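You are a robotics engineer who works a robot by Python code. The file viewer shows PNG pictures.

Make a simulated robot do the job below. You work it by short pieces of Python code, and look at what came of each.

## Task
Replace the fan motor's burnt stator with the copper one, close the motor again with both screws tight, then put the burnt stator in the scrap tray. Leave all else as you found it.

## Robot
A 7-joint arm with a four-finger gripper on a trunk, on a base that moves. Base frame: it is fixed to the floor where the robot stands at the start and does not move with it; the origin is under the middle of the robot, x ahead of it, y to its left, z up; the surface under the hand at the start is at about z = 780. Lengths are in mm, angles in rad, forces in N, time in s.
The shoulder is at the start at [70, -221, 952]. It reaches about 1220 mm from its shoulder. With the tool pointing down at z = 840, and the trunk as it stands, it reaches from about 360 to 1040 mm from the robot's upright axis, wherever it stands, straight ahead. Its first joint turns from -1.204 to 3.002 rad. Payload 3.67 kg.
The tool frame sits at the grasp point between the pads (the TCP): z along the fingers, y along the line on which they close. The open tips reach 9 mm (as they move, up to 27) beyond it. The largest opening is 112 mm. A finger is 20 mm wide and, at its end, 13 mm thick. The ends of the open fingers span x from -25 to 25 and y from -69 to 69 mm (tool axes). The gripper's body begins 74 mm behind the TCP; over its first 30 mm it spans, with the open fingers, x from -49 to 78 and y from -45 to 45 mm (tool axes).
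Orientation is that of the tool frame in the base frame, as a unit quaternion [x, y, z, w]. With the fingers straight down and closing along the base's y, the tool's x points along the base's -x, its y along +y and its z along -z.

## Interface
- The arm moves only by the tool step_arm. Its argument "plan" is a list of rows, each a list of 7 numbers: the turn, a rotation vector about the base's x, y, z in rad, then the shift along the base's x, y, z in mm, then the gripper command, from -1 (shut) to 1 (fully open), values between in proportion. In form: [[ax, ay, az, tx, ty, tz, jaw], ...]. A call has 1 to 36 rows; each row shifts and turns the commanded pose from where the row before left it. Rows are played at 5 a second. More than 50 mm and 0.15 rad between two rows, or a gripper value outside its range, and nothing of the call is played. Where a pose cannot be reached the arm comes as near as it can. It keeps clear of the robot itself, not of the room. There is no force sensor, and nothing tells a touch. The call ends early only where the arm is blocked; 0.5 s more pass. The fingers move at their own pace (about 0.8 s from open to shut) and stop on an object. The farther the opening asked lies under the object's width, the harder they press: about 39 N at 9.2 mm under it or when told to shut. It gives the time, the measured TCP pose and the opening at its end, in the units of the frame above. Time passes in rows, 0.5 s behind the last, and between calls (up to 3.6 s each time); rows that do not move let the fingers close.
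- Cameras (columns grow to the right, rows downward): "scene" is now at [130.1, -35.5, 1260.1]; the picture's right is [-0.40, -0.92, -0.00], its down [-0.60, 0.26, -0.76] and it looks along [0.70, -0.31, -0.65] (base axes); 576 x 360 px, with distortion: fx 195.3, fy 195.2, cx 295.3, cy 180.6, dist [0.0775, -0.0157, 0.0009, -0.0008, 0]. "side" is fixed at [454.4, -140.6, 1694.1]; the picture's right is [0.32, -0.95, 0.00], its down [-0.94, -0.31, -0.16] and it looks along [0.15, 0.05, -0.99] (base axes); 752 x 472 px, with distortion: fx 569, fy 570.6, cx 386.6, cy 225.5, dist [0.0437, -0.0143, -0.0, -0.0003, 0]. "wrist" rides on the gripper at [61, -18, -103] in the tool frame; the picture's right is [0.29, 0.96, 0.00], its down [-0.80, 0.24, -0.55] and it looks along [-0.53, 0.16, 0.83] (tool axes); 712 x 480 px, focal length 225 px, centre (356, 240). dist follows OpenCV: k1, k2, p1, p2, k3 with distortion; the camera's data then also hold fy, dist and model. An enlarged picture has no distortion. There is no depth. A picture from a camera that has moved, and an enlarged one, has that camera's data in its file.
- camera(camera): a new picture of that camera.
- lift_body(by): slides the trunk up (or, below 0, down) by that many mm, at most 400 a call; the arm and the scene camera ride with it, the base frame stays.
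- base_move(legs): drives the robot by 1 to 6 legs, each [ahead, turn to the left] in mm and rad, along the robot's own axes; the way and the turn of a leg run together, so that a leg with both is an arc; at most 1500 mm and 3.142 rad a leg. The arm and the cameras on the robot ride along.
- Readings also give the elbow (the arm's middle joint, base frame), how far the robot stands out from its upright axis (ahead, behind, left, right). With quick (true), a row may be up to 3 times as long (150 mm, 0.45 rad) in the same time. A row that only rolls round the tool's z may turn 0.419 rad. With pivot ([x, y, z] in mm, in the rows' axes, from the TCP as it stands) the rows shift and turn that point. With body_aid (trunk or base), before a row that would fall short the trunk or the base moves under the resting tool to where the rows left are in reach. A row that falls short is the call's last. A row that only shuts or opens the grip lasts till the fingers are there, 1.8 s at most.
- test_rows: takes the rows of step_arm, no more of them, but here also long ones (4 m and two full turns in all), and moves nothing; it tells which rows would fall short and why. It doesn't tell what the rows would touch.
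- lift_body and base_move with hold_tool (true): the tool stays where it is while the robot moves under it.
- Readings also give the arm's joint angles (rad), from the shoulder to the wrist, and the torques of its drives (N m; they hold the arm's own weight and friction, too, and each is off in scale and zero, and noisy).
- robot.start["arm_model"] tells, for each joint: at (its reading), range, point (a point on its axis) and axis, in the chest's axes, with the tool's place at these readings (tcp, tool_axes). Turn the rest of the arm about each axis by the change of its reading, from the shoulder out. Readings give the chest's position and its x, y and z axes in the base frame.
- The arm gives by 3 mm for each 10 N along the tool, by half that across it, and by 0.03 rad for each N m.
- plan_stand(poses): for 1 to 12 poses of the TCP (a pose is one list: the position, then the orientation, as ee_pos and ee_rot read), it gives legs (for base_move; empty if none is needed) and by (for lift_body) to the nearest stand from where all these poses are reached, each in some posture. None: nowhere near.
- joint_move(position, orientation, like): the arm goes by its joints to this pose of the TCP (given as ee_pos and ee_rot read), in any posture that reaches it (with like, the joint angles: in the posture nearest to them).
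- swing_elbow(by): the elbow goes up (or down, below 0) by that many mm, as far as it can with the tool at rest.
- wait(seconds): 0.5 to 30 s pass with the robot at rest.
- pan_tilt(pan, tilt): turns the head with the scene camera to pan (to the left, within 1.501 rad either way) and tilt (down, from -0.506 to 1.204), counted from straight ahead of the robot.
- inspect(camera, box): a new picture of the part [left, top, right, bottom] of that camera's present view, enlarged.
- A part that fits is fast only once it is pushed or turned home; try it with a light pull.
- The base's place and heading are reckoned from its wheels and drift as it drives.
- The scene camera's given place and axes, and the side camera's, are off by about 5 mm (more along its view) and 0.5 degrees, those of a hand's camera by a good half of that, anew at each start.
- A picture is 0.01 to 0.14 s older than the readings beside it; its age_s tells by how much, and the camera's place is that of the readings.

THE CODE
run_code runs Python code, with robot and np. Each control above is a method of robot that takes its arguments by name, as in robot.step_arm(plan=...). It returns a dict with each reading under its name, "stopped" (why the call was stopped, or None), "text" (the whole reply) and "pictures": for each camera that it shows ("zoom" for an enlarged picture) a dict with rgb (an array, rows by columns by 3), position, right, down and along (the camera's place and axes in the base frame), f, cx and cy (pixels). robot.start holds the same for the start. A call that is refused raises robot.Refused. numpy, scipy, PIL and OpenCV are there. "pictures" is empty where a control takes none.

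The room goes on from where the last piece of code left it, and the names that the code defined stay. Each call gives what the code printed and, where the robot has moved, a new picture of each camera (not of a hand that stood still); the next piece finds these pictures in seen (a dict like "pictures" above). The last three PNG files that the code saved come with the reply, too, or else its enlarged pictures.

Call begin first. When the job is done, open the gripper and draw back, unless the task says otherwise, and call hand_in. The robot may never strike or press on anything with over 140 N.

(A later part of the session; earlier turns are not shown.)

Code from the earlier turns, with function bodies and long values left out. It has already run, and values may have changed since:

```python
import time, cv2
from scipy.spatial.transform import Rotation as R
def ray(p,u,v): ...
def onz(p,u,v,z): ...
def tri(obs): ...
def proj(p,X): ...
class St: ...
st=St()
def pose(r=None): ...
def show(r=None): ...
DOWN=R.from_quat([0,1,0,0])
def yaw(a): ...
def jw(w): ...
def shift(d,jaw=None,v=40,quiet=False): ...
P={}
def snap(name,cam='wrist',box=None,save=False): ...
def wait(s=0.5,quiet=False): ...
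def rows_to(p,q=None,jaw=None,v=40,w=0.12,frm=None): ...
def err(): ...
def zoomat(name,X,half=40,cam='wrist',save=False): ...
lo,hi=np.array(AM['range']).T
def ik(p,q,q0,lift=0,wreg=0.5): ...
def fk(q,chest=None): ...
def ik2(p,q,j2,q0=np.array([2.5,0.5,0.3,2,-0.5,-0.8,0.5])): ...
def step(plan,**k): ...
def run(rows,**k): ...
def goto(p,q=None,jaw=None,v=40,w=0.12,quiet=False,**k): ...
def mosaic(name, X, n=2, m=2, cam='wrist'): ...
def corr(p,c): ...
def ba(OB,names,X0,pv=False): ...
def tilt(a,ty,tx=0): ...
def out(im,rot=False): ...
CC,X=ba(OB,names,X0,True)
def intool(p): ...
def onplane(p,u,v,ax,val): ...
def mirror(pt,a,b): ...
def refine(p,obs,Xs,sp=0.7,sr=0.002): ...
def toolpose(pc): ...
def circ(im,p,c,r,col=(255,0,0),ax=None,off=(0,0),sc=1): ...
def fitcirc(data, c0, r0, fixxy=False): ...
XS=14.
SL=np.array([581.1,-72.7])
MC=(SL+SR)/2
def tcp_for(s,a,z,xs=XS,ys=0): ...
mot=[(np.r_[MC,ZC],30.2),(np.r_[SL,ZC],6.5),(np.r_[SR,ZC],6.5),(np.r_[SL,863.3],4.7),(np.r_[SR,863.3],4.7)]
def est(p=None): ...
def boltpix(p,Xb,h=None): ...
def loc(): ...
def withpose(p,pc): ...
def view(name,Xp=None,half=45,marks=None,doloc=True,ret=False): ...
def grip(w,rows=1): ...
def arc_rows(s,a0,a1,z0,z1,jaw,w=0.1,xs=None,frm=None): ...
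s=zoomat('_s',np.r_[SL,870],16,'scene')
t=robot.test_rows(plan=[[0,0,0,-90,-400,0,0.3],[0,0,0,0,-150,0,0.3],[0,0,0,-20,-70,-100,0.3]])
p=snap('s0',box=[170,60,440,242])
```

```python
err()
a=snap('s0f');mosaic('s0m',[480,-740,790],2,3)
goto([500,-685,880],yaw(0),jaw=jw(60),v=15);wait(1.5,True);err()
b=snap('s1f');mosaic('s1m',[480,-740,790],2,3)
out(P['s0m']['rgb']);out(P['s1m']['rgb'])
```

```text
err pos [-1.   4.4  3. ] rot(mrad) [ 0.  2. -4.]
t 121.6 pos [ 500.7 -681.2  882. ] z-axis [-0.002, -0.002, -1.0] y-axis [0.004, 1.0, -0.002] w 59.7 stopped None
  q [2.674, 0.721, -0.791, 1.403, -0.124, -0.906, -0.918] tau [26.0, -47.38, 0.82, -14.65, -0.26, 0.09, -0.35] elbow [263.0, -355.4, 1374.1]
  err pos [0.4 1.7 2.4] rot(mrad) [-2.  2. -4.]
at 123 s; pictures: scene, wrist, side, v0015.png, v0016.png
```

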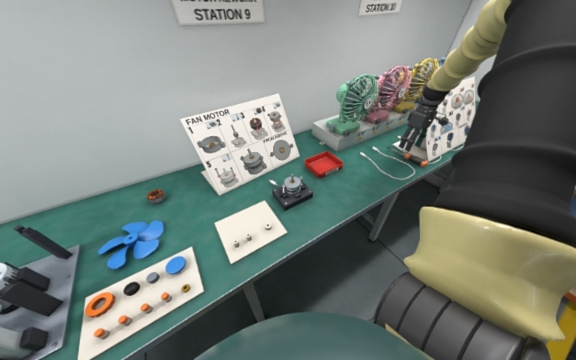

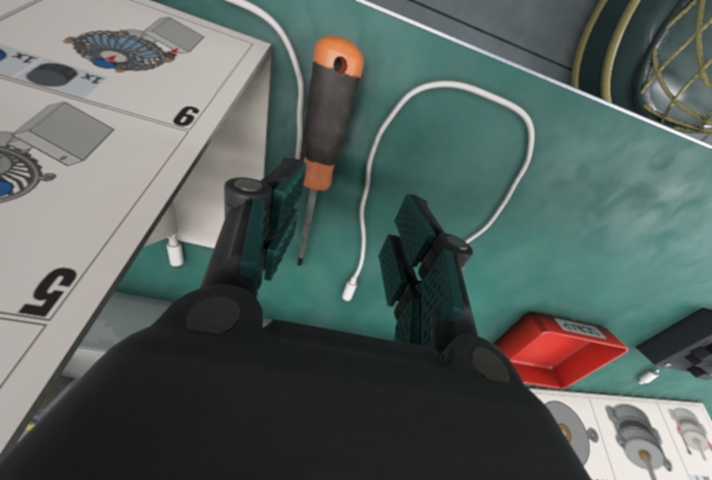

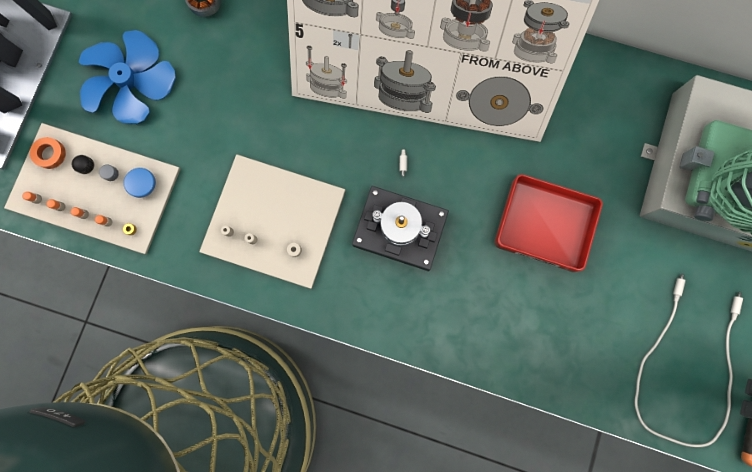

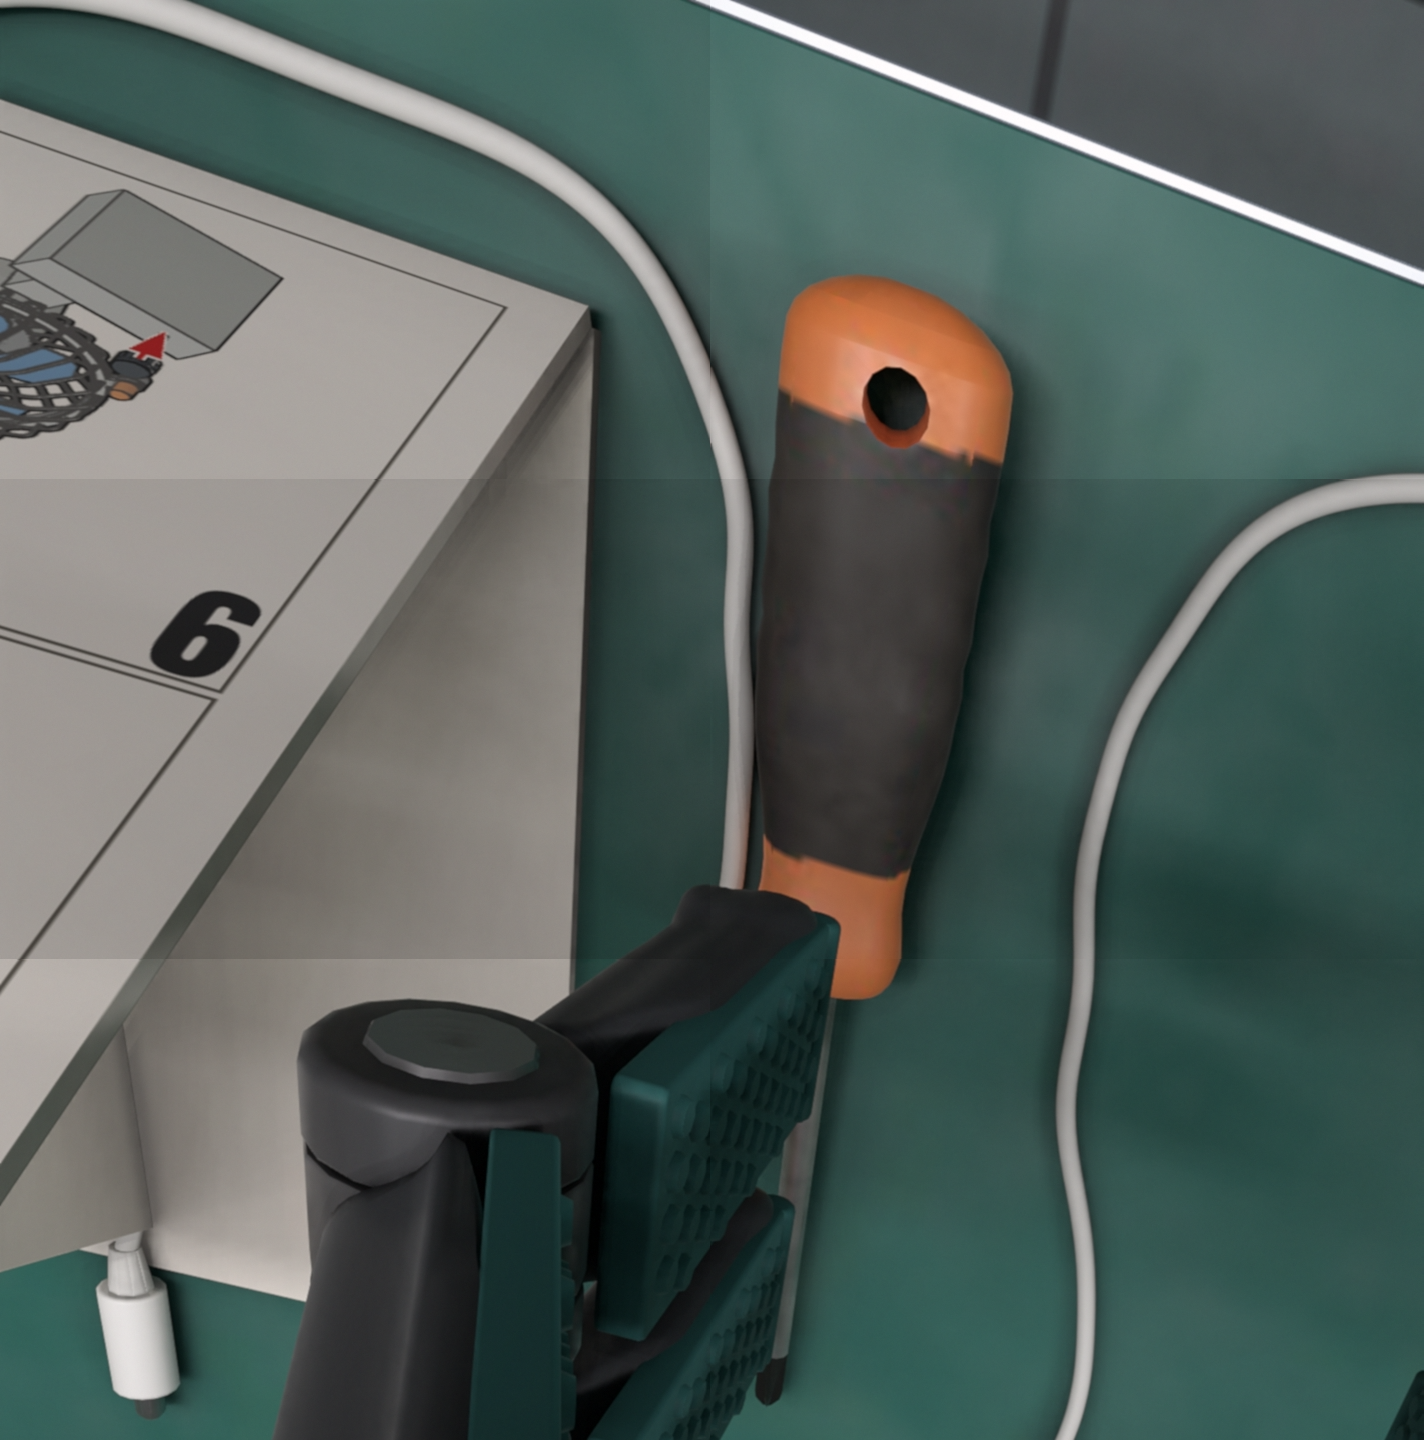

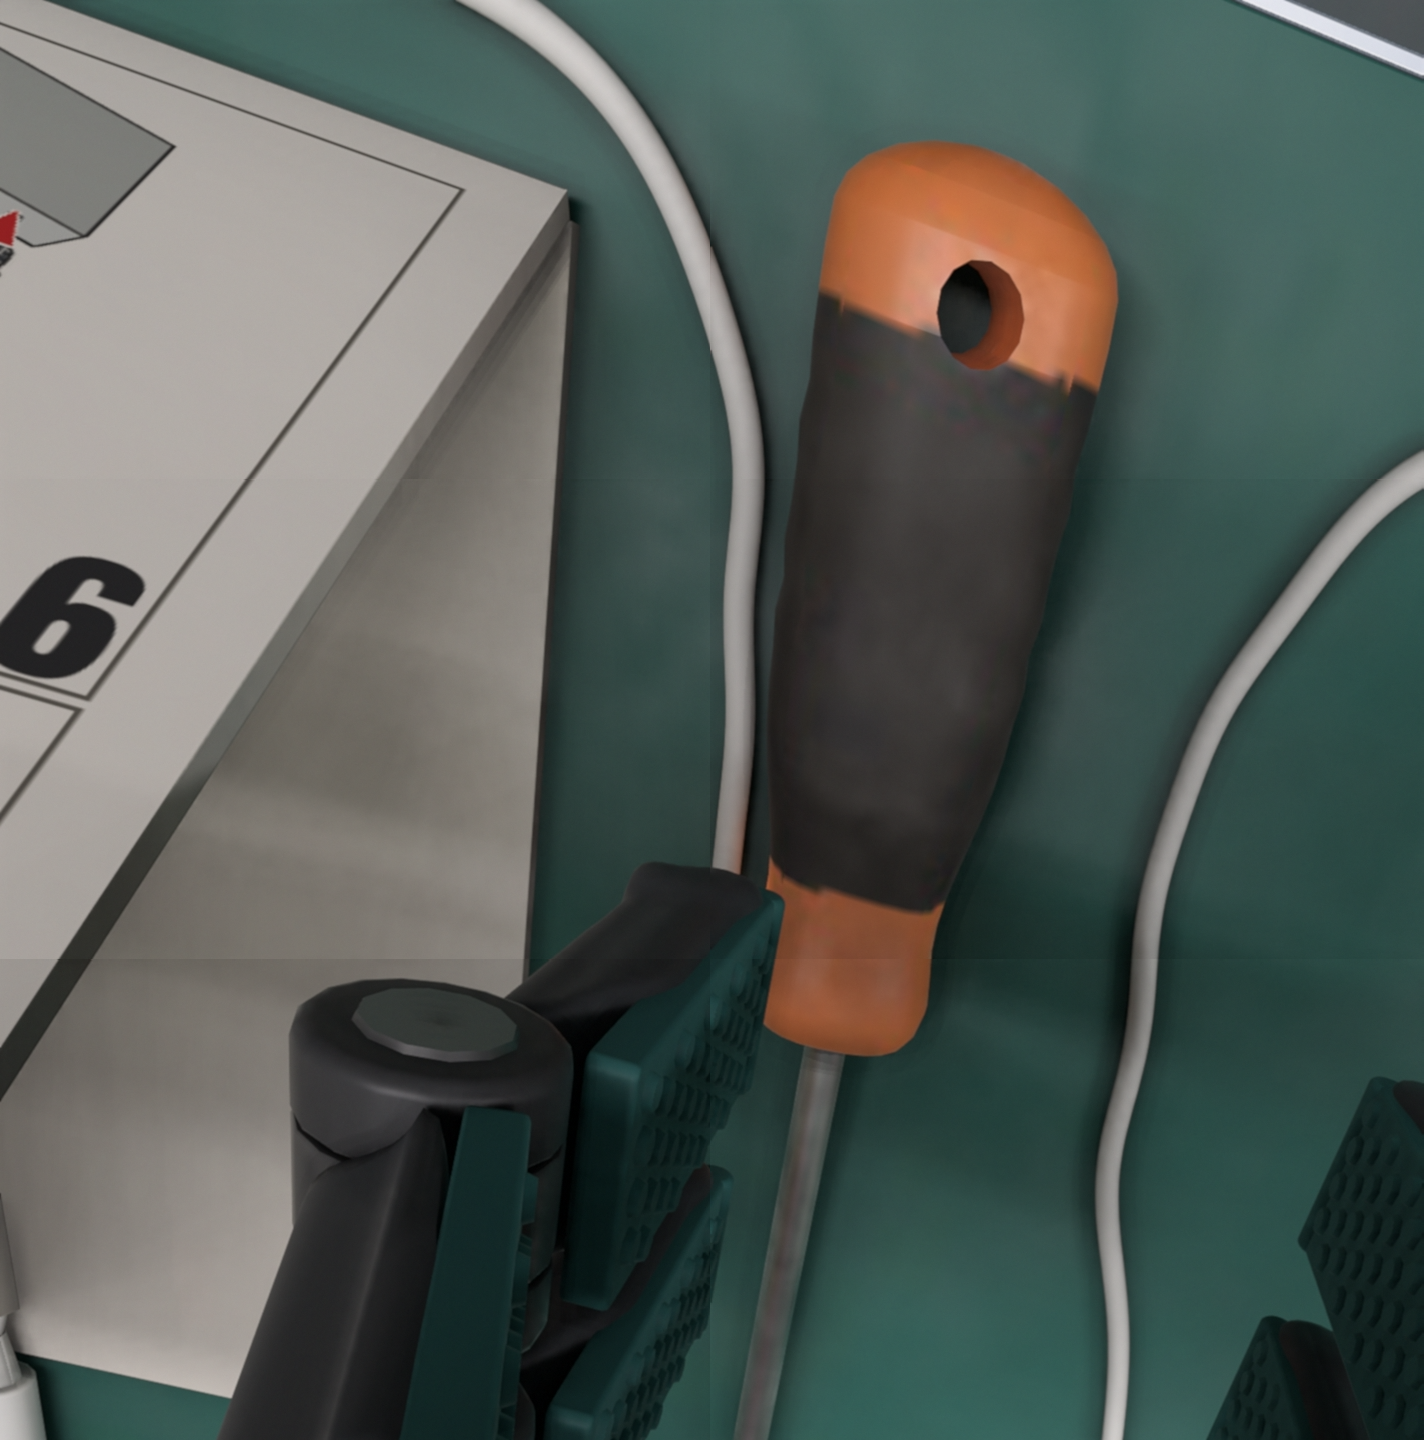

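```python
A0=corr(P['s0m'],CC);A1=corr(P['s1m'],CC);F0=corr(P['s0f'],CC);F1=corr(P['s1f'],CC)
for n,(a,b) in dict(corner=((587,305),(567,189)),frame=((506,308),(464,189)),frame2=((220,692),(89,698)),holetop=((896,408),(981,315)),flapcorner=((598,330),(578,224)),flapfar=((151,1227),(17,1311))).items():
    print(n,tri([(A0,*a),(A1,*b)]))
print('tip',tri([(A0,769,1403),(F1,300.5,265)]))
print('5 line',tri([(F0,104,237),(F1,46,323)]))
for z in (795,):
    for n,uv in dict(end=(975,165),holeL=(818,292),holeR=(1099,391),midL=(778,600),midR=(1030,660),neckL=(771,860),neckR=(942,905),shaft0=(824,1050),shaft1=(752,1436)).items(): print(n,onz(A1,*uv,z))
for uv in [(748,450),(738,650),(727,860),(1230,690),(1150,910)]: print('cable',onz(A1,*uv,783))
print('edge',onz(A0,720,5,780),onz(A0,1420,278,780),onz(A1,1245,0,780),onz(F1,700,142,780))
```

```text
corner (array([ 426.85, -760.03,  787.47]), [0.19, 0.19])
frame (array([ 430.48, -768.49,  794.59]), [0.25, 0.25])
frame2 (array([ 475.33, -772.4 ,  861.59]), [0.15, 0.15])
holetop (array([ 425.67, -710.55,  810.97]), [0.24, 0.24])
flapcorner (array([ 429.41, -760.16,  782.26]), [0.18, 0.18])
flapfar (array([ 607.4 , -839.19,  786.29]), [0.18, 0.18])
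tip (array([ 619.08, -710.96,  780.08]), [0.51, 0.51])
5 line (array([ 518.64, -770.46,  943.24]), [0.37, 0.37])
end [ 412.22 -715.74  795.  ]
holeL [ 427.84 -729.95  795.  ]
holeR [ 427.27 -696.91  795.  ]
midL [ 459.23 -728.99  795.  ]
midR [ 456.52 -696.95  795.  ]
neckL [ 490.64 -724.45  795.  ]
neckR [ 489.72 -700.38  795.  ]
shaft0 [ 515.51 -712.18  795.  ]
shaft1 [ 590.38 -710.67  795.  ]
cable [ 445.37 -737.45  783.  ]
cable [ 468.13 -735.11  783.  ]
cable [ 495.94 -732.31  783.  ]
cable [ 453.34 -669.54  783.  ]
cable [ 484.75 -670.52  783.  ]
edge [ 388.73 -746.9   780.  ] [ 387.67 -643.99  780.  ] [ 388.21 -691.93  780.  ] [ 384.49 -405.34  780.  ]
at 123 s; pictures: none, as the robot has not moved
```

```python
t1=zoomat('s1t',[619,-711,790],40)
goto([520,-640,860],tilt(-0.9,0.2),jaw=1,v=15);wait(2,True);err()
mosaic('s2m',[510,-712,795],4,2);out(cv2.resize(P['s2m']['rgb'],None,fx=.5,fy=.5,interpolation=cv2.INTER_AREA));out(t1['rgb'])
```

```text
t 125.8 pos [ 519.1 -639.4  861.1] z-axis [0.119, -0.152, -0.981] y-axis [0.782, 0.623, -0.002] w 112.2 stopped None
  q [2.574, 0.555, -0.862, 1.614, 0.237, -0.578, -0.243] tau [28.93, -40.78, -1.46, -14.1, -0.15, 0.37, -0.33] elbow [319.3, -287.9, 1398.6]
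  err pos [0.1 0.7 1.4] rot(mrad) [2.35 3.28 2.24]
at 128 s; pictures: scene, wrist, side, v0017.png, v0018.png
```

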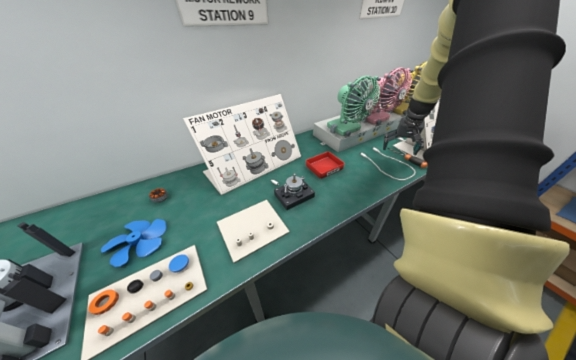

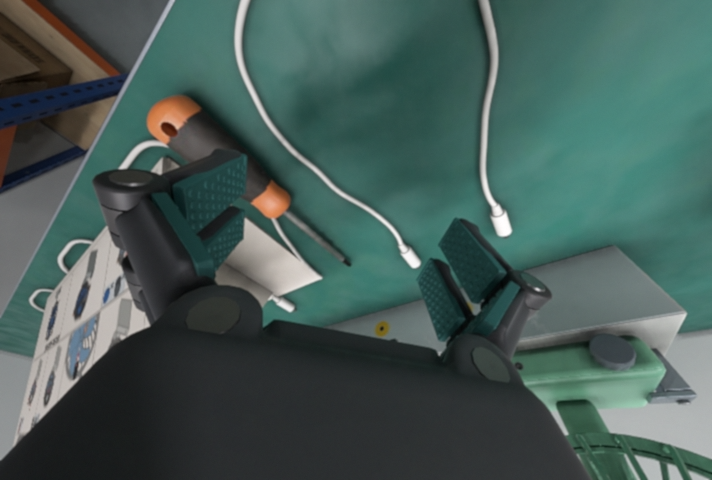

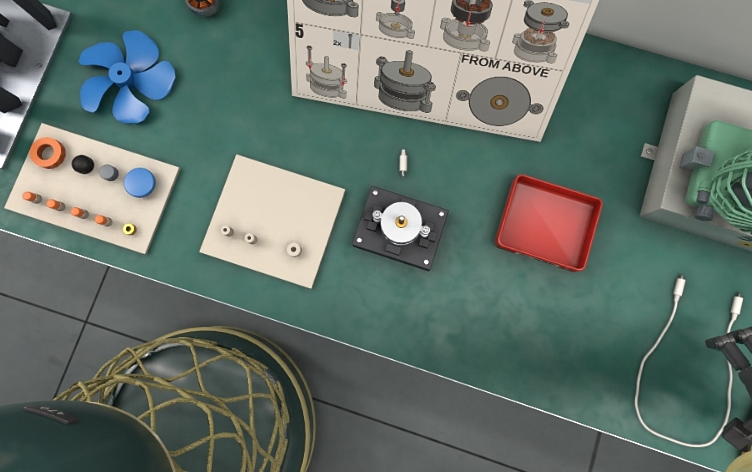

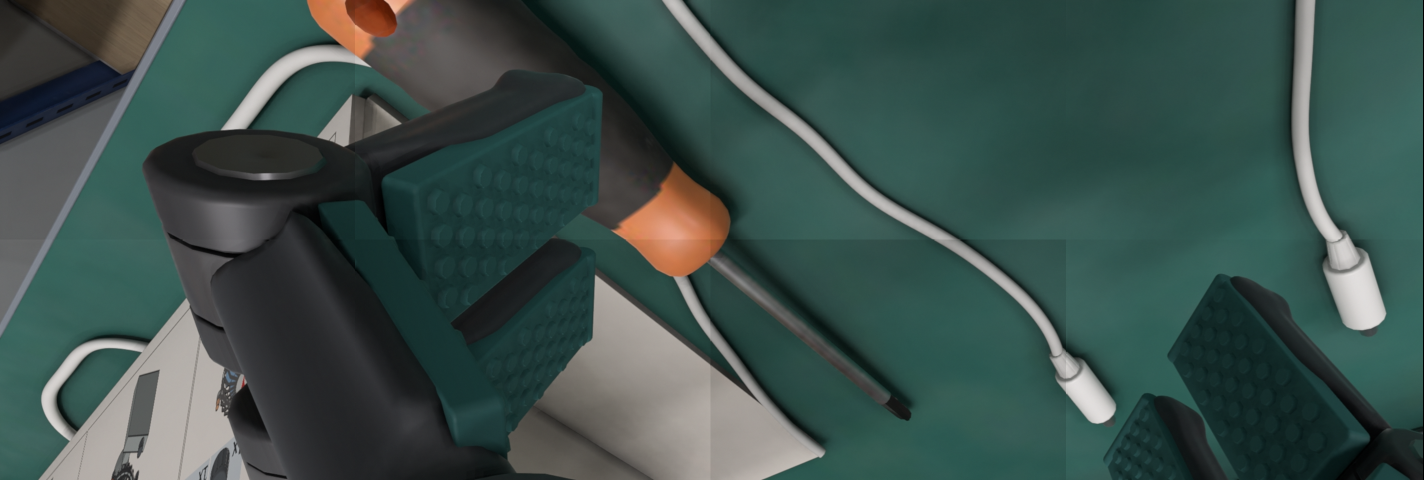

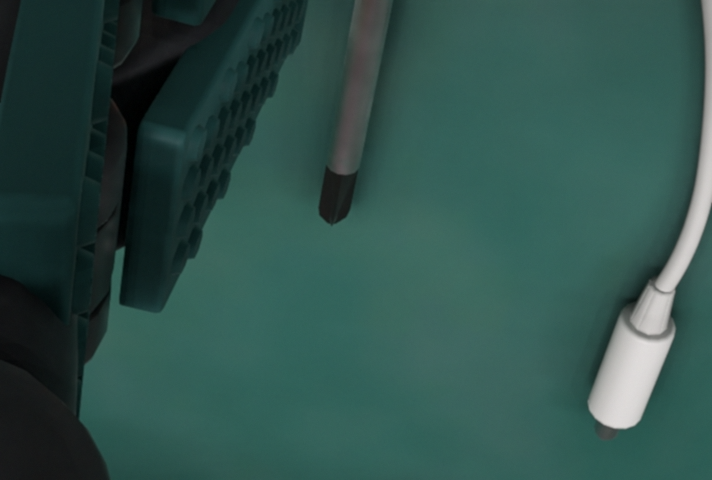

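```python
A2=corr(P['s2m'],CC);T1=corr(P['s1t'],CC)
print('tip',tri([(A0,769,1404),(T1,332,224),(A2,2*911,2*418)]))
print('black start',tri([(A0,771,1360),(T1,342,171),(A2,2*889,2*400)]))
print('hole',tri([(A0,896,408),(A1,981,315),(A2,2*371,2*16)]))
print('flap tip',tri([(A2,2*820,2*457),(A2,2*820,2*457.1)])[1],onz(A2,2*820,2*457,782))
def plane(p,a,b):
    o,d1=ray(p,*a);_,d2=ray(p,*b);n=np.cross(d1,d2);n/=np.linalg.norm(n);return n,n@o
def line2(pl1,pl2,ax,vals):
    outp=[]
    for v in vals:
        e=np.zeros(3);e[ax]=1;outp.append(np.linalg.solve(np.array([pl1[0],pl2[0],e]),[pl1[1],pl2[1],v]))
    return np.array(outp)
print(line2(plane(A1,(824,1052),(752,1436)),plane(A2,(2*714,2*262),(2*889,2*400)),0,[412,450,515,600]))
```

```text
tip (array([ 616.74, -710.8 ,  784.95]), [0.52, 0.32, 0.59])
black start (array([ 603.42, -711.41,  785.45]), [0.25, 0.56, 0.32])
hole (array([ 425.99, -710.51,  811.92]), [0.27, 0.48, 0.61])
flap tip [0.0, 0.0] [ 621.85 -763.06  782.  ]
[[ 412.   -713.38  804.27]
 [ 450.   -712.94  800.64]
 [ 515.   -712.19  794.43]
 [ 600.   -711.2   786.31]]
at 128 s; pictures: none, as the robot has not moved
```

```python
ax0=np.array([412,-713.38,804.27]);axd=np.array([188,2.18,-17.96]);axd/=np.linalg.norm(axd)
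def sil(p,uv,ax0=ax0,axd=axd):
    o,d=ray(p,*uv);n=np.cross(axd,d);n/=np.linalg.norm(n);dist=(o-ax0)@n
    s=np.linalg.solve(np.array([axd,-d,n]).T,o-ax0)
    return round(s[0],1),round(dist,1),np.round(n,2)
for uv in [(940,141),(835,195),(818,292),(800,430),(778,600),(768,740),(771,860),(1117,290),(1099,391),(1070,520),(1030,660),(1000,780),(942,905),(928,1000)]: print(uv,sil(A1,uv))
p=mosaic('s2n',[445,-712,800],2,2);out(p['rgb'])
```

```text
(940, 141) (np.float64(0.6), np.float64(-5.4), array([-0.02,  0.99, -0.11]))
(835, 195) (np.float64(7.7), np.float64(-14.8), array([-0.03,  0.99, -0.16]))
(818, 292) (np.float64(15.9), np.float64(-15.2), array([-0.03,  0.99, -0.16]))
(800, 430) (np.float64(28.6), np.float64(-15.2), array([-0.03,  0.99, -0.16]))
(778, 600) (np.float64(46.1), np.float64(-15.2), array([-0.03,  0.99, -0.16]))
(768, 740) (np.float64(62.4), np.float64(-14.1), array([-0.03,  0.99, -0.16]))
(771, 860) (np.float64(77.7), np.float64(-11.6), array([-0.03,  0.99, -0.15]))
(1117, 290) (np.float64(6.9), np.float64(15.6), array([-0.01,  1.  ,  0.  ]))
(1099, 391) (np.float64(15.9), np.float64(16.3), array([-0.01,  1.  ,  0.01]))
(1070, 520) (np.float64(28.6), np.float64(16.6), array([-0.01,  1.  ,  0.01]))
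(1030, 660) (np.float64(44.4), np.float64(15.9), array([-0.01,  1.  ,  0.  ]))
(1000, 780) (np.float64(59.3), np.float64(15.8), array([-0.01,  1.  ,  0.  ]))
(942, 905) (np.float64(77.8), np.float64(12.1), array([-0.01,  1.  , -0.02]))
(928, 1000) (np.float64(92.0), np.float64(13.2), array([-0.01,  1.  , -0.01]))
at 128 s; pictures: v0019.png
```

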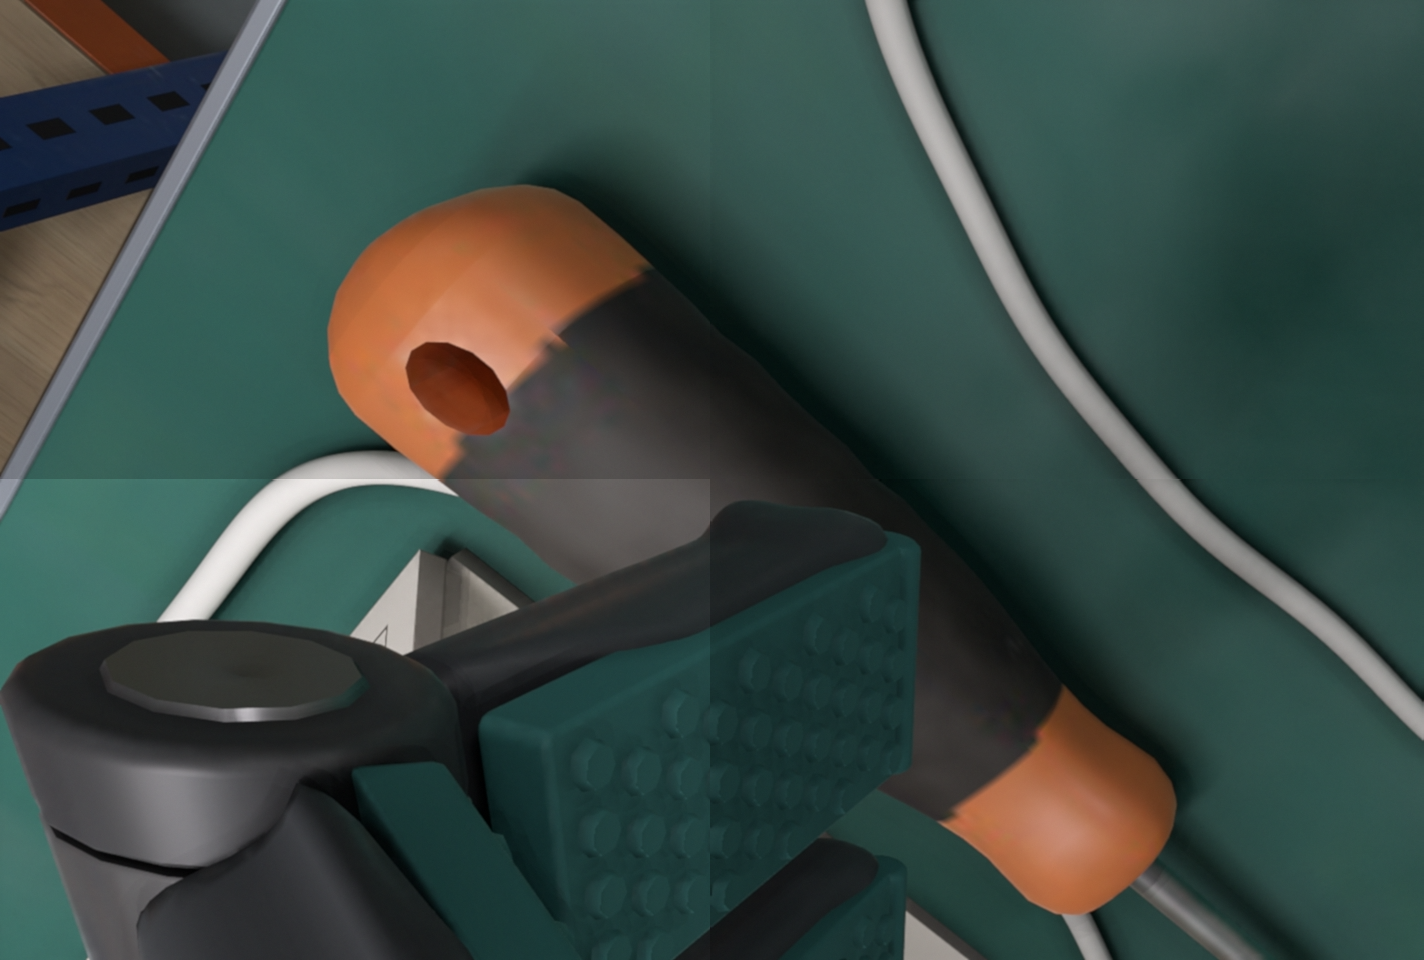

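```python
A3=corr(P['s2n'],CC)
for uv in [(580,205),(651,268),(760,365),(900,500),(1063,688),(1170,780),(345,400),(440,479),(570,578),(890,795),(948,822),(1030,900)]: print(uv,sil(A3,uv))
```

```text
(580, 205) (np.float64(9.9), np.float64(19.9), array([-0.06,  0.82, -0.57]))
(651, 268) (np.float64(17.5), np.float64(20.0), array([-0.06,  0.82, -0.57]))
(760, 365) (np.float64(30.2), np.float64(20.0), array([-0.06,  0.82, -0.57]))
(900, 500) (np.float64(49.4), np.float64(19.1), array([-0.06,  0.81, -0.58]))
(1063, 688) (np.float64(78.5), np.float64(14.6), array([-0.07,  0.8 , -0.59]))
(1170, 780) (np.float64(98.1), np.float64(14.7), array([-0.07,  0.8 , -0.59]))
(345, 400) (np.float64(7.2), np.float64(-11.8), array([-0.07,  0.72, -0.7 ]))
(440, 479) (np.float64(16.8), np.float64(-12.7), array([-0.07,  0.71, -0.7 ]))
(570, 578) (np.float64(30.7), np.float64(-13.1), array([-0.08,  0.71, -0.7 ]))
(890, 795) (np.float64(71.1), np.float64(-11.5), array([-0.07,  0.72, -0.69]))
(948, 822) (np.float64(78.8), np.float64(-9.8), array([-0.07,  0.72, -0.69]))
(1030, 900) (np.float64(94.0), np.float64(-11.8), array([-0.07,  0.72, -0.69]))
at 128 s; pictures: none, as the robot has not moved
```

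```python
def servo(p,q=None,tol=0.7,n=3,fn=None,w=1.0,rot=True,quiet=False):
    q=q or st.cmd[1]
    for i in range(n+1):
        wait(w,True);e,qq=(fn or est)()[:2];d=np.array(p)-e;dr=(q*qq.inv()).as_rotvec()
        if not quiet: print('  servo err',-d,'rot',-1000*dr)
        if (np.abs(d).max()<tol and (not rot or np.abs(dr).max()<0.005)) or i==n: break
        assert np.linalg.norm(d)<15
        run([list(dr if rot else dr*0)+list(d)+[st.jaw]])
    return e,qq
QG=R.from_rotvec([-np.radians(10),0,0])*yaw(0.012);zt=QG.apply([0,0,1]);print(zt)
HG=np.array([452,-712.4,796.3]);G=HG-20*zt
goto([490,-660,890],yaw(0),jaw=jw(47),v=15,quiet=True)
goto(G-45*zt,QG,v=12)
servo(G-45*zt,QG)
p=zoomat('h0',HG,100);pc=corr(p,CC);im=p['rgb'].copy()
def line(im,p,a,b,col=(255,0,0)):
    cv2.line(im,tuple(np.round(proj(p,a)*16).astype(int)),tuple(np.round(proj(p,b)*16).astype(int)),col,1,cv2.LINE_AA,4)
for dy in (-16,0,16): line(im,pc,[412,-712.9+dy,798.5],[500,-711.9+dy,793])
out(im)
```

```text
[ 0.   -0.17 -0.98]
t 132.8 pos [ 451.8 -699.4  858.8] z-axis [-0.003, -0.173, -0.985] y-axis [-0.01, 0.985, -0.173] w 46.9 stopped None
  q [2.683, 0.684, -0.887, 1.538, -0.171, -0.658, -0.927] tau [23.2, -45.91, -0.02, -14.6, -0.26, 0.15, -0.4] elbow [262.4, -343.4, 1385.0]
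  servo err [-0.67  0.24 -1.98] rot [ 2.65  1.38 -2.21]
  servo err [-0.08 -0.98  0.31] rot [ 3.43  3.34 -2.24]
  servo err [0.12 0.91 0.79] rot [ 0.98 -4.17  5.82]
  servo err [-1.23 -0.47  1.67] rot [-7.02  1.37 -2.73]
at 140 s; pictures: scene, wrist, side, v0020.png
```

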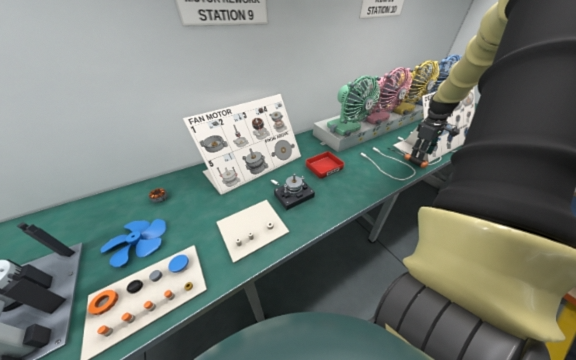

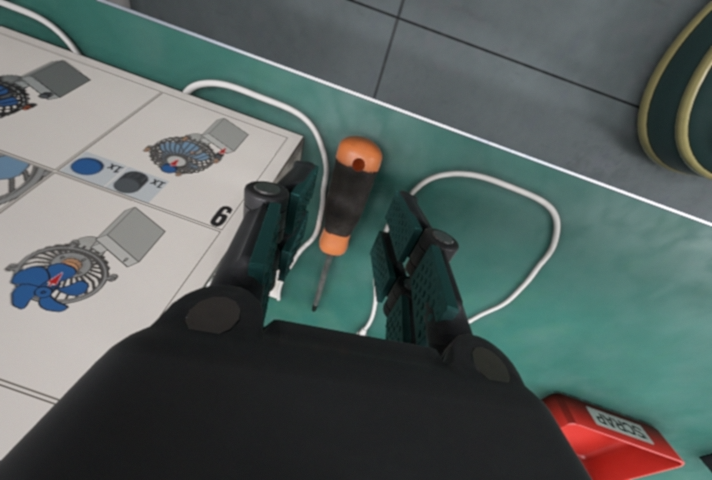

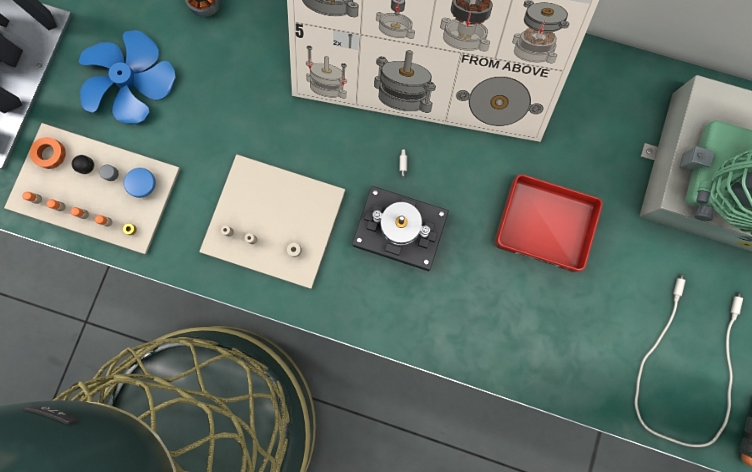

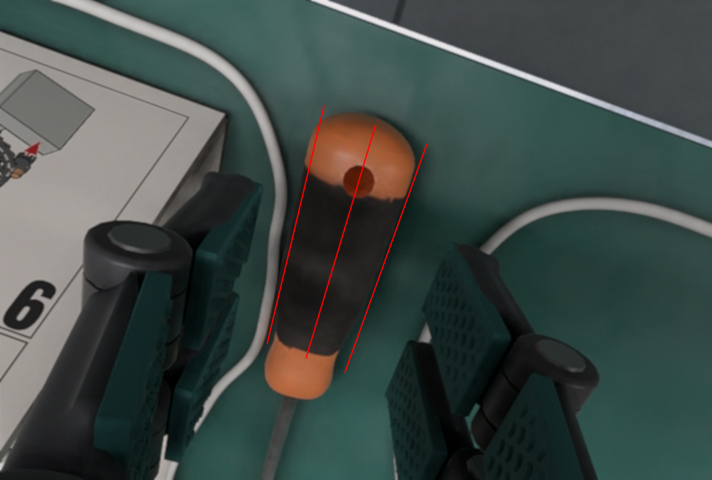

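```python
print(st.cmd[0]-(G-45*zt))
goto(G-20*zt+[0,-0.5,0],QG,v=8,quiet=True);wait(1,True);print(est()[0]-(G-20*zt))
goto(G+[0,-0.5,0],QG,v=5,quiet=True);wait(1,True);print(est()[0]-G)
p=zoomat('h1',HG,110);out(p['rgb'])
grip(36);grip(26);grip(10);wait(.5)
p=zoomat('h2',HG,110);out(p['rgb'])
```

```text
[ 0.63 -0.17  0.87]
[-0.09 -0.39  1.25]
[ 0.78 -0.48  0.37]
t 147.8 pos [ 452.2 -711.1  816.3] z-axis [-0.007, -0.173, -0.985] y-axis [-0.011, 0.985, -0.173] w 32.4 stopped None
  q [2.634, 0.719, -0.864, 1.531, -0.178, -0.609, -0.916] tau [25.43, -46.66, 0.32, -14.0, -0.27, 0.13, -0.4] elbow [270.5, -353.8, 1365.5]
at 148 s; pictures: scene, wrist, side, v0021.png, v0022.png
```

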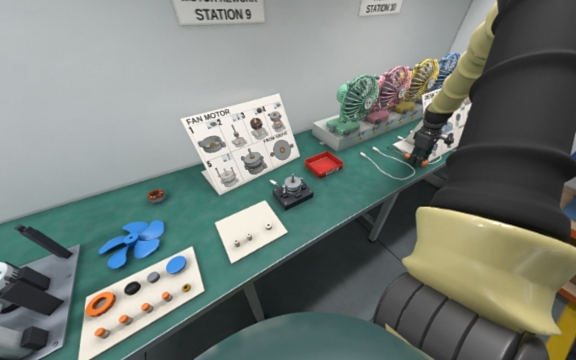

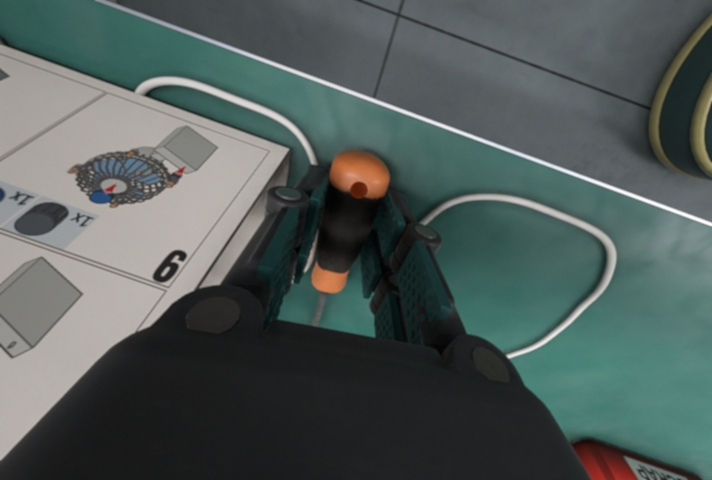

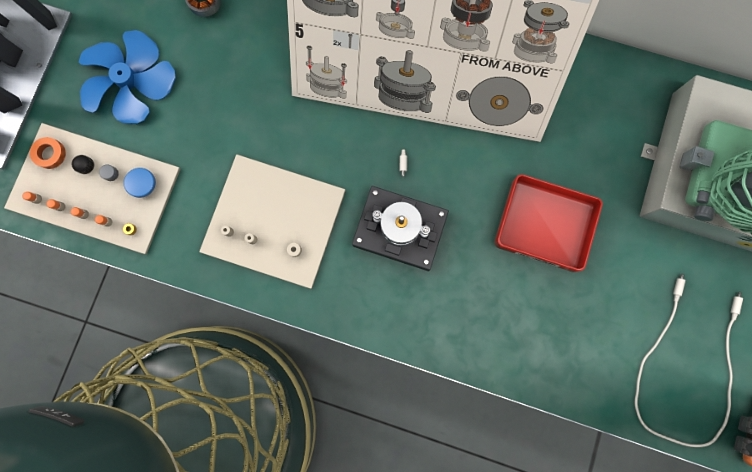

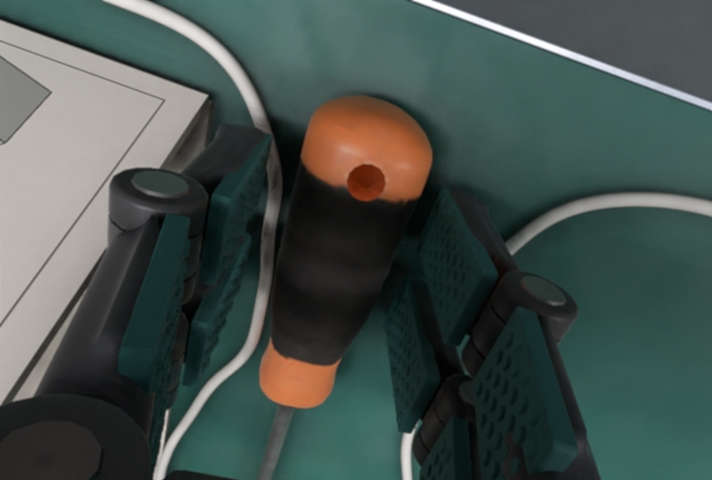

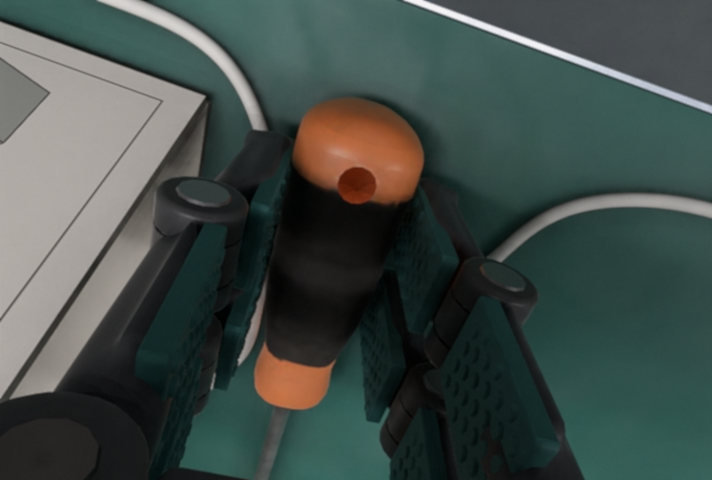

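```python
goto(st.cmd[0]-25*zt,v=6,quiet=True);wait(.5,True)
p=zoomat('h3',st.cmd[0]+20*zt,130);out(p['rgb'])
goto(st.cmd[0]+[0,25,30],v=12,quiet=True)
goto([440,-560,880],yaw(0.0),v=20,w=0.04)
def hor(up=True,a=0,pitch=np.radians(3.8)):
    q=R.from_rotvec([0,0,a])*R.from_rotvec([0,-np.pi/2+pitch,0])*DOWN
    return q*R.from_rotvec([0,0,np.pi]) if up else q
rng=np.random.default_rng(0)
for y in (-330,-420,-520):
  for up in (True,False):
    sols=[]
    for j2 in (0.6,1.0,1.4):
        for k in range(6):
            x,e=ik2(np.array([360,y,798.]),hor(up),j2,rng.uniform(lo,hi)*0.7+np.array([0.8,0,0,0.3,0,0,0]))
            if e<0.5 and not any(np.abs(x-s).max()<0.1 for s in sols): sols.append(x)
    for x in sols: print(y,up,x,fk(x)[2][3])
```

```text
t 153.9 pos [ 440.1 -559.   880.6] z-axis [0.0, -0.002, -1.0] y-axis [-0.002, 1.0, -0.002] w 32.4 stopped None
  q [2.794, 0.552, -0.878, 1.803, -0.08, -0.698, -0.922] tau [22.29, -39.09, 0.17, -13.35, -0.34, 0.08, -0.38] elbow [236.5, -287.8, 1444.5]
-330 False [ 2.7   1.   -1.12  2.43 -1.33  1.64 -0.32] [ 195.14 -447.69 1276.03]
-420 True [ 2.87  1.   -1.27  2.26  1.75 -1.54 -0.14] [ 150.72 -449.39 1293.12]
-420 False [ 2.87  1.   -1.27  2.26 -1.39  1.54 -0.14] [ 151.17 -449.38 1292.98]
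-520 True [-1.14  0.6  -2.11  2.05  2.71  0.36 -1.61] [-295.38 -319.1   864.98]
-520 True [-1.14  0.6  -2.11  2.05 -0.43 -0.36  1.53] [-295.37 -319.12  864.98]
-520 False [ 2.81  1.   -1.28  2.05 -1.4   1.57  0.07] [ 164.55 -449.23 1288.12]
at 154 s; pictures: scene, wrist, side, v0023.png
```

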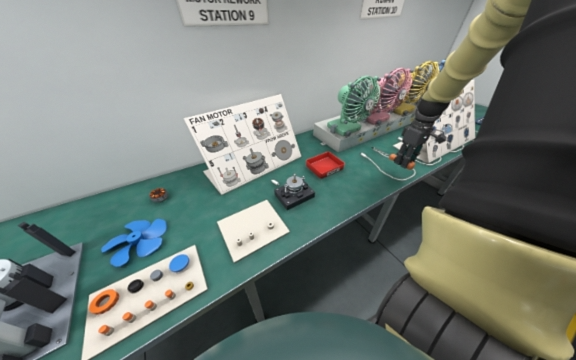

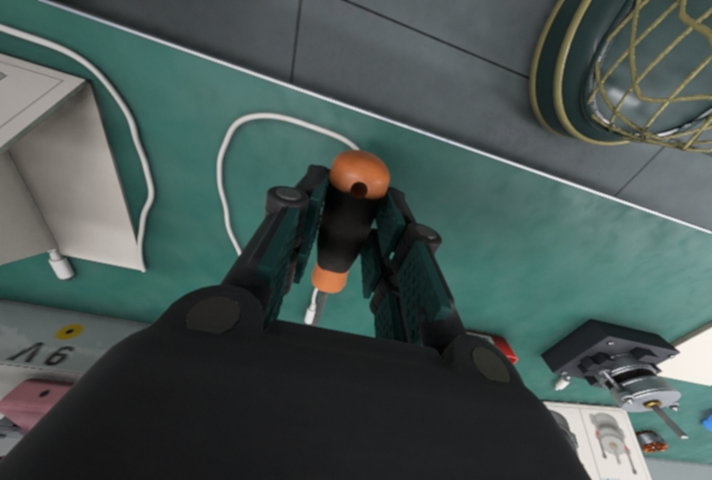

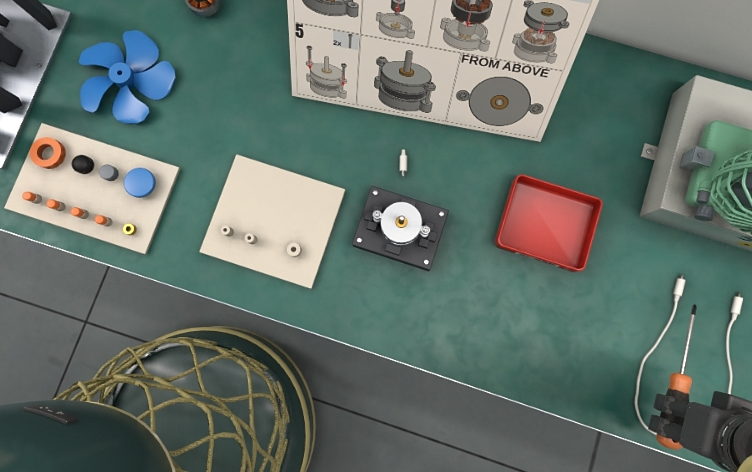

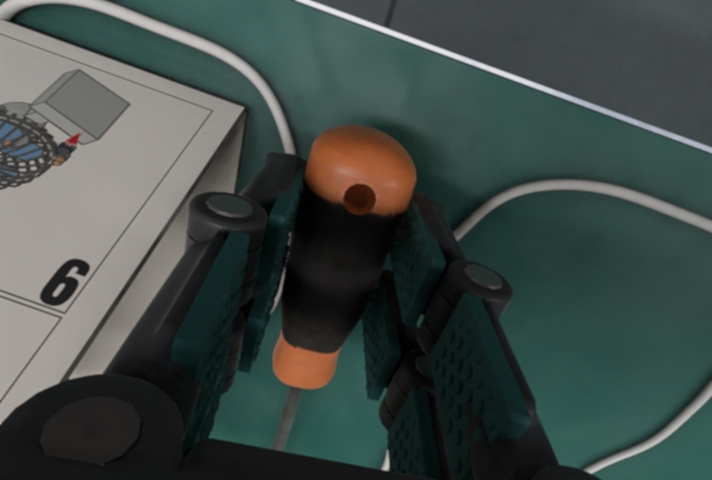

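```python
print(robot.test_rows(plan=[[0,0,0,-50,120,0,-0.8],[0,0,0,0,0,-60,-0.8]])['text'])
QG0=R.from_rotvec([-np.radians(10),0,0])*yaw(0.0)
goto([400,-440,845],QG0,v=15,w=0.04);wait(2,True);err()
f=snap('e0');pc=corr(f,CC);g=f['rgb'].astype(float).mean(2)
E=[]
for u in range(180,700,40):
    c=proj(pc,[385,-440,781]);vs=np.arange(3,260)
    pts=[onz(pc,u,v,781) for v in vs];ok=[v for v,p in zip(vs,pts) if abs(p[0]-386)<12]
    if len(ok)>5:
        v=ok[int(np.argmax(g[ok,u]))];E.append(onz(pc,u,v,781))
print(np.array(E))
```

```text
every row is in reach
t 156.2 pos [ 401.9 -440.7  843.9] z-axis [-0.002, -0.167, -0.986] y-axis [0.002, 0.986, -0.167] w 32.4 stopped None
  q [2.733, 0.354, -0.848, 2.178, -0.073, -0.307, -0.808] tau [23.45, -30.63, -0.61, -9.12, -0.18, 0.17, -0.33] elbow [282.1, -197.7, 1481.2]
  err pos [ 2.  -0.2 -1.1] rot(mrad) [ 2.27  1.82 -2.17]
[[ 387.   -588.6   781.  ]
 [ 386.12 -557.45  781.  ]
 [ 385.95 -526.21  781.  ]
 [ 385.78 -494.79  781.  ]
 [ 388.45 -462.44  781.  ]
 [ 386.14 -431.17  781.  ]
 [ 385.25 -399.48  781.  ]
 [ 385.07 -367.35  781.  ]
 [ 384.89 -335.04  781.  ]
 [ 384.71 -302.54  781.  ]
 [ 384.53 -269.85  781.  ]
 [ 378.71 -242.53  781.  ]]
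at 158 s; pictures: scene, wrist, side
```

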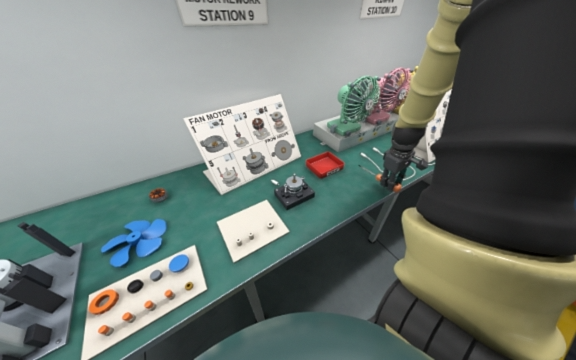

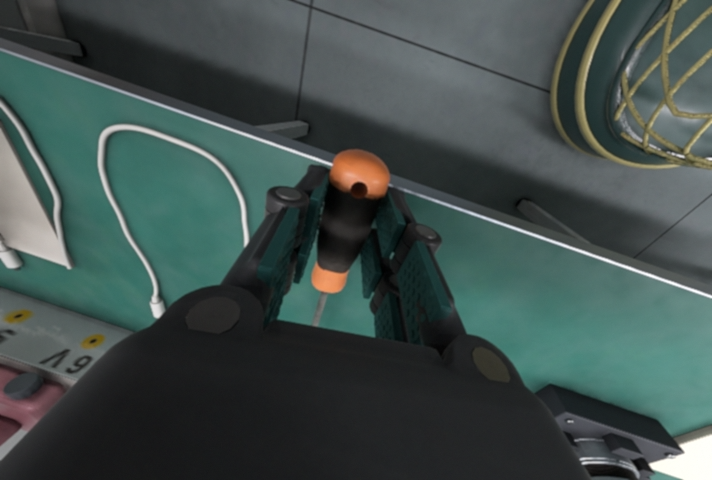

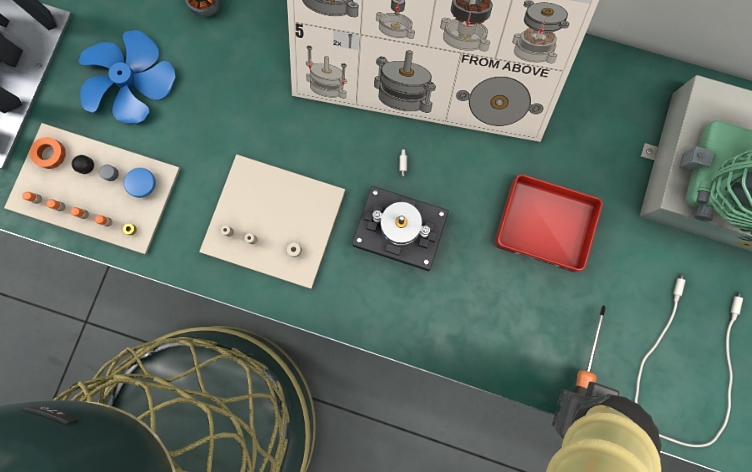

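```python
goto([383,-440,824],QG0,v=6,quiet=True);wait(1.5,True);print(est()[0]-st.cmd[0])
for z in (819,817,815.5,814.5):
    goto([383,-440,z],QG0,v=3,quiet=True);wait(1,True);d=est()[0]-st.cmd[0];print(z,d,st.last['joint torques'])
    if d[2]>1.5: break
p=zoomat('h4',st.cmd[0]+20*zt,130);out(p['rgb'])
grip(30);grip(36);wait(1)
p=zoomat('h5',st.cmd[0]+20*zt,130);out(p['rgb'])
```

```text
[ 1.06 -0.05 -1.22]
819 [ 0.03 -0.28 -0.84] [23.15, -31.16, -1.23, -8.88, -0.29, 0.3, -0.41]
817 [-0.31  0.08 -1.38] [22.44, -30.63, -0.81, -9.03, -0.2, 0.25, -0.38]
815.5 [-0.36  0.2  -0.03] [21.98, -29.0, 0.02, -7.82, -0.3, 0.13, -0.5]
814.5 [-0.26  0.22  0.96] [22.7, -28.31, -0.01, -8.03, -0.24, 0.18, -0.51]
t 171.1 pos [ 382.8 -440.6  813.5] z-axis [-0.0, -0.167, -0.986] y-axis [0.004, 0.986, -0.167] w 35.8 stopped None
  q [2.71, 0.4, -0.859, 2.206, -0.086, -0.229, -0.815] tau [23.34, -29.67, -1.22, -8.29, -0.22, 0.19, -0.51] elbow [286.1, -217.9, 1468.7]
at 171 s; pictures: scene, wrist, side, v0024.png, v0025.png
```

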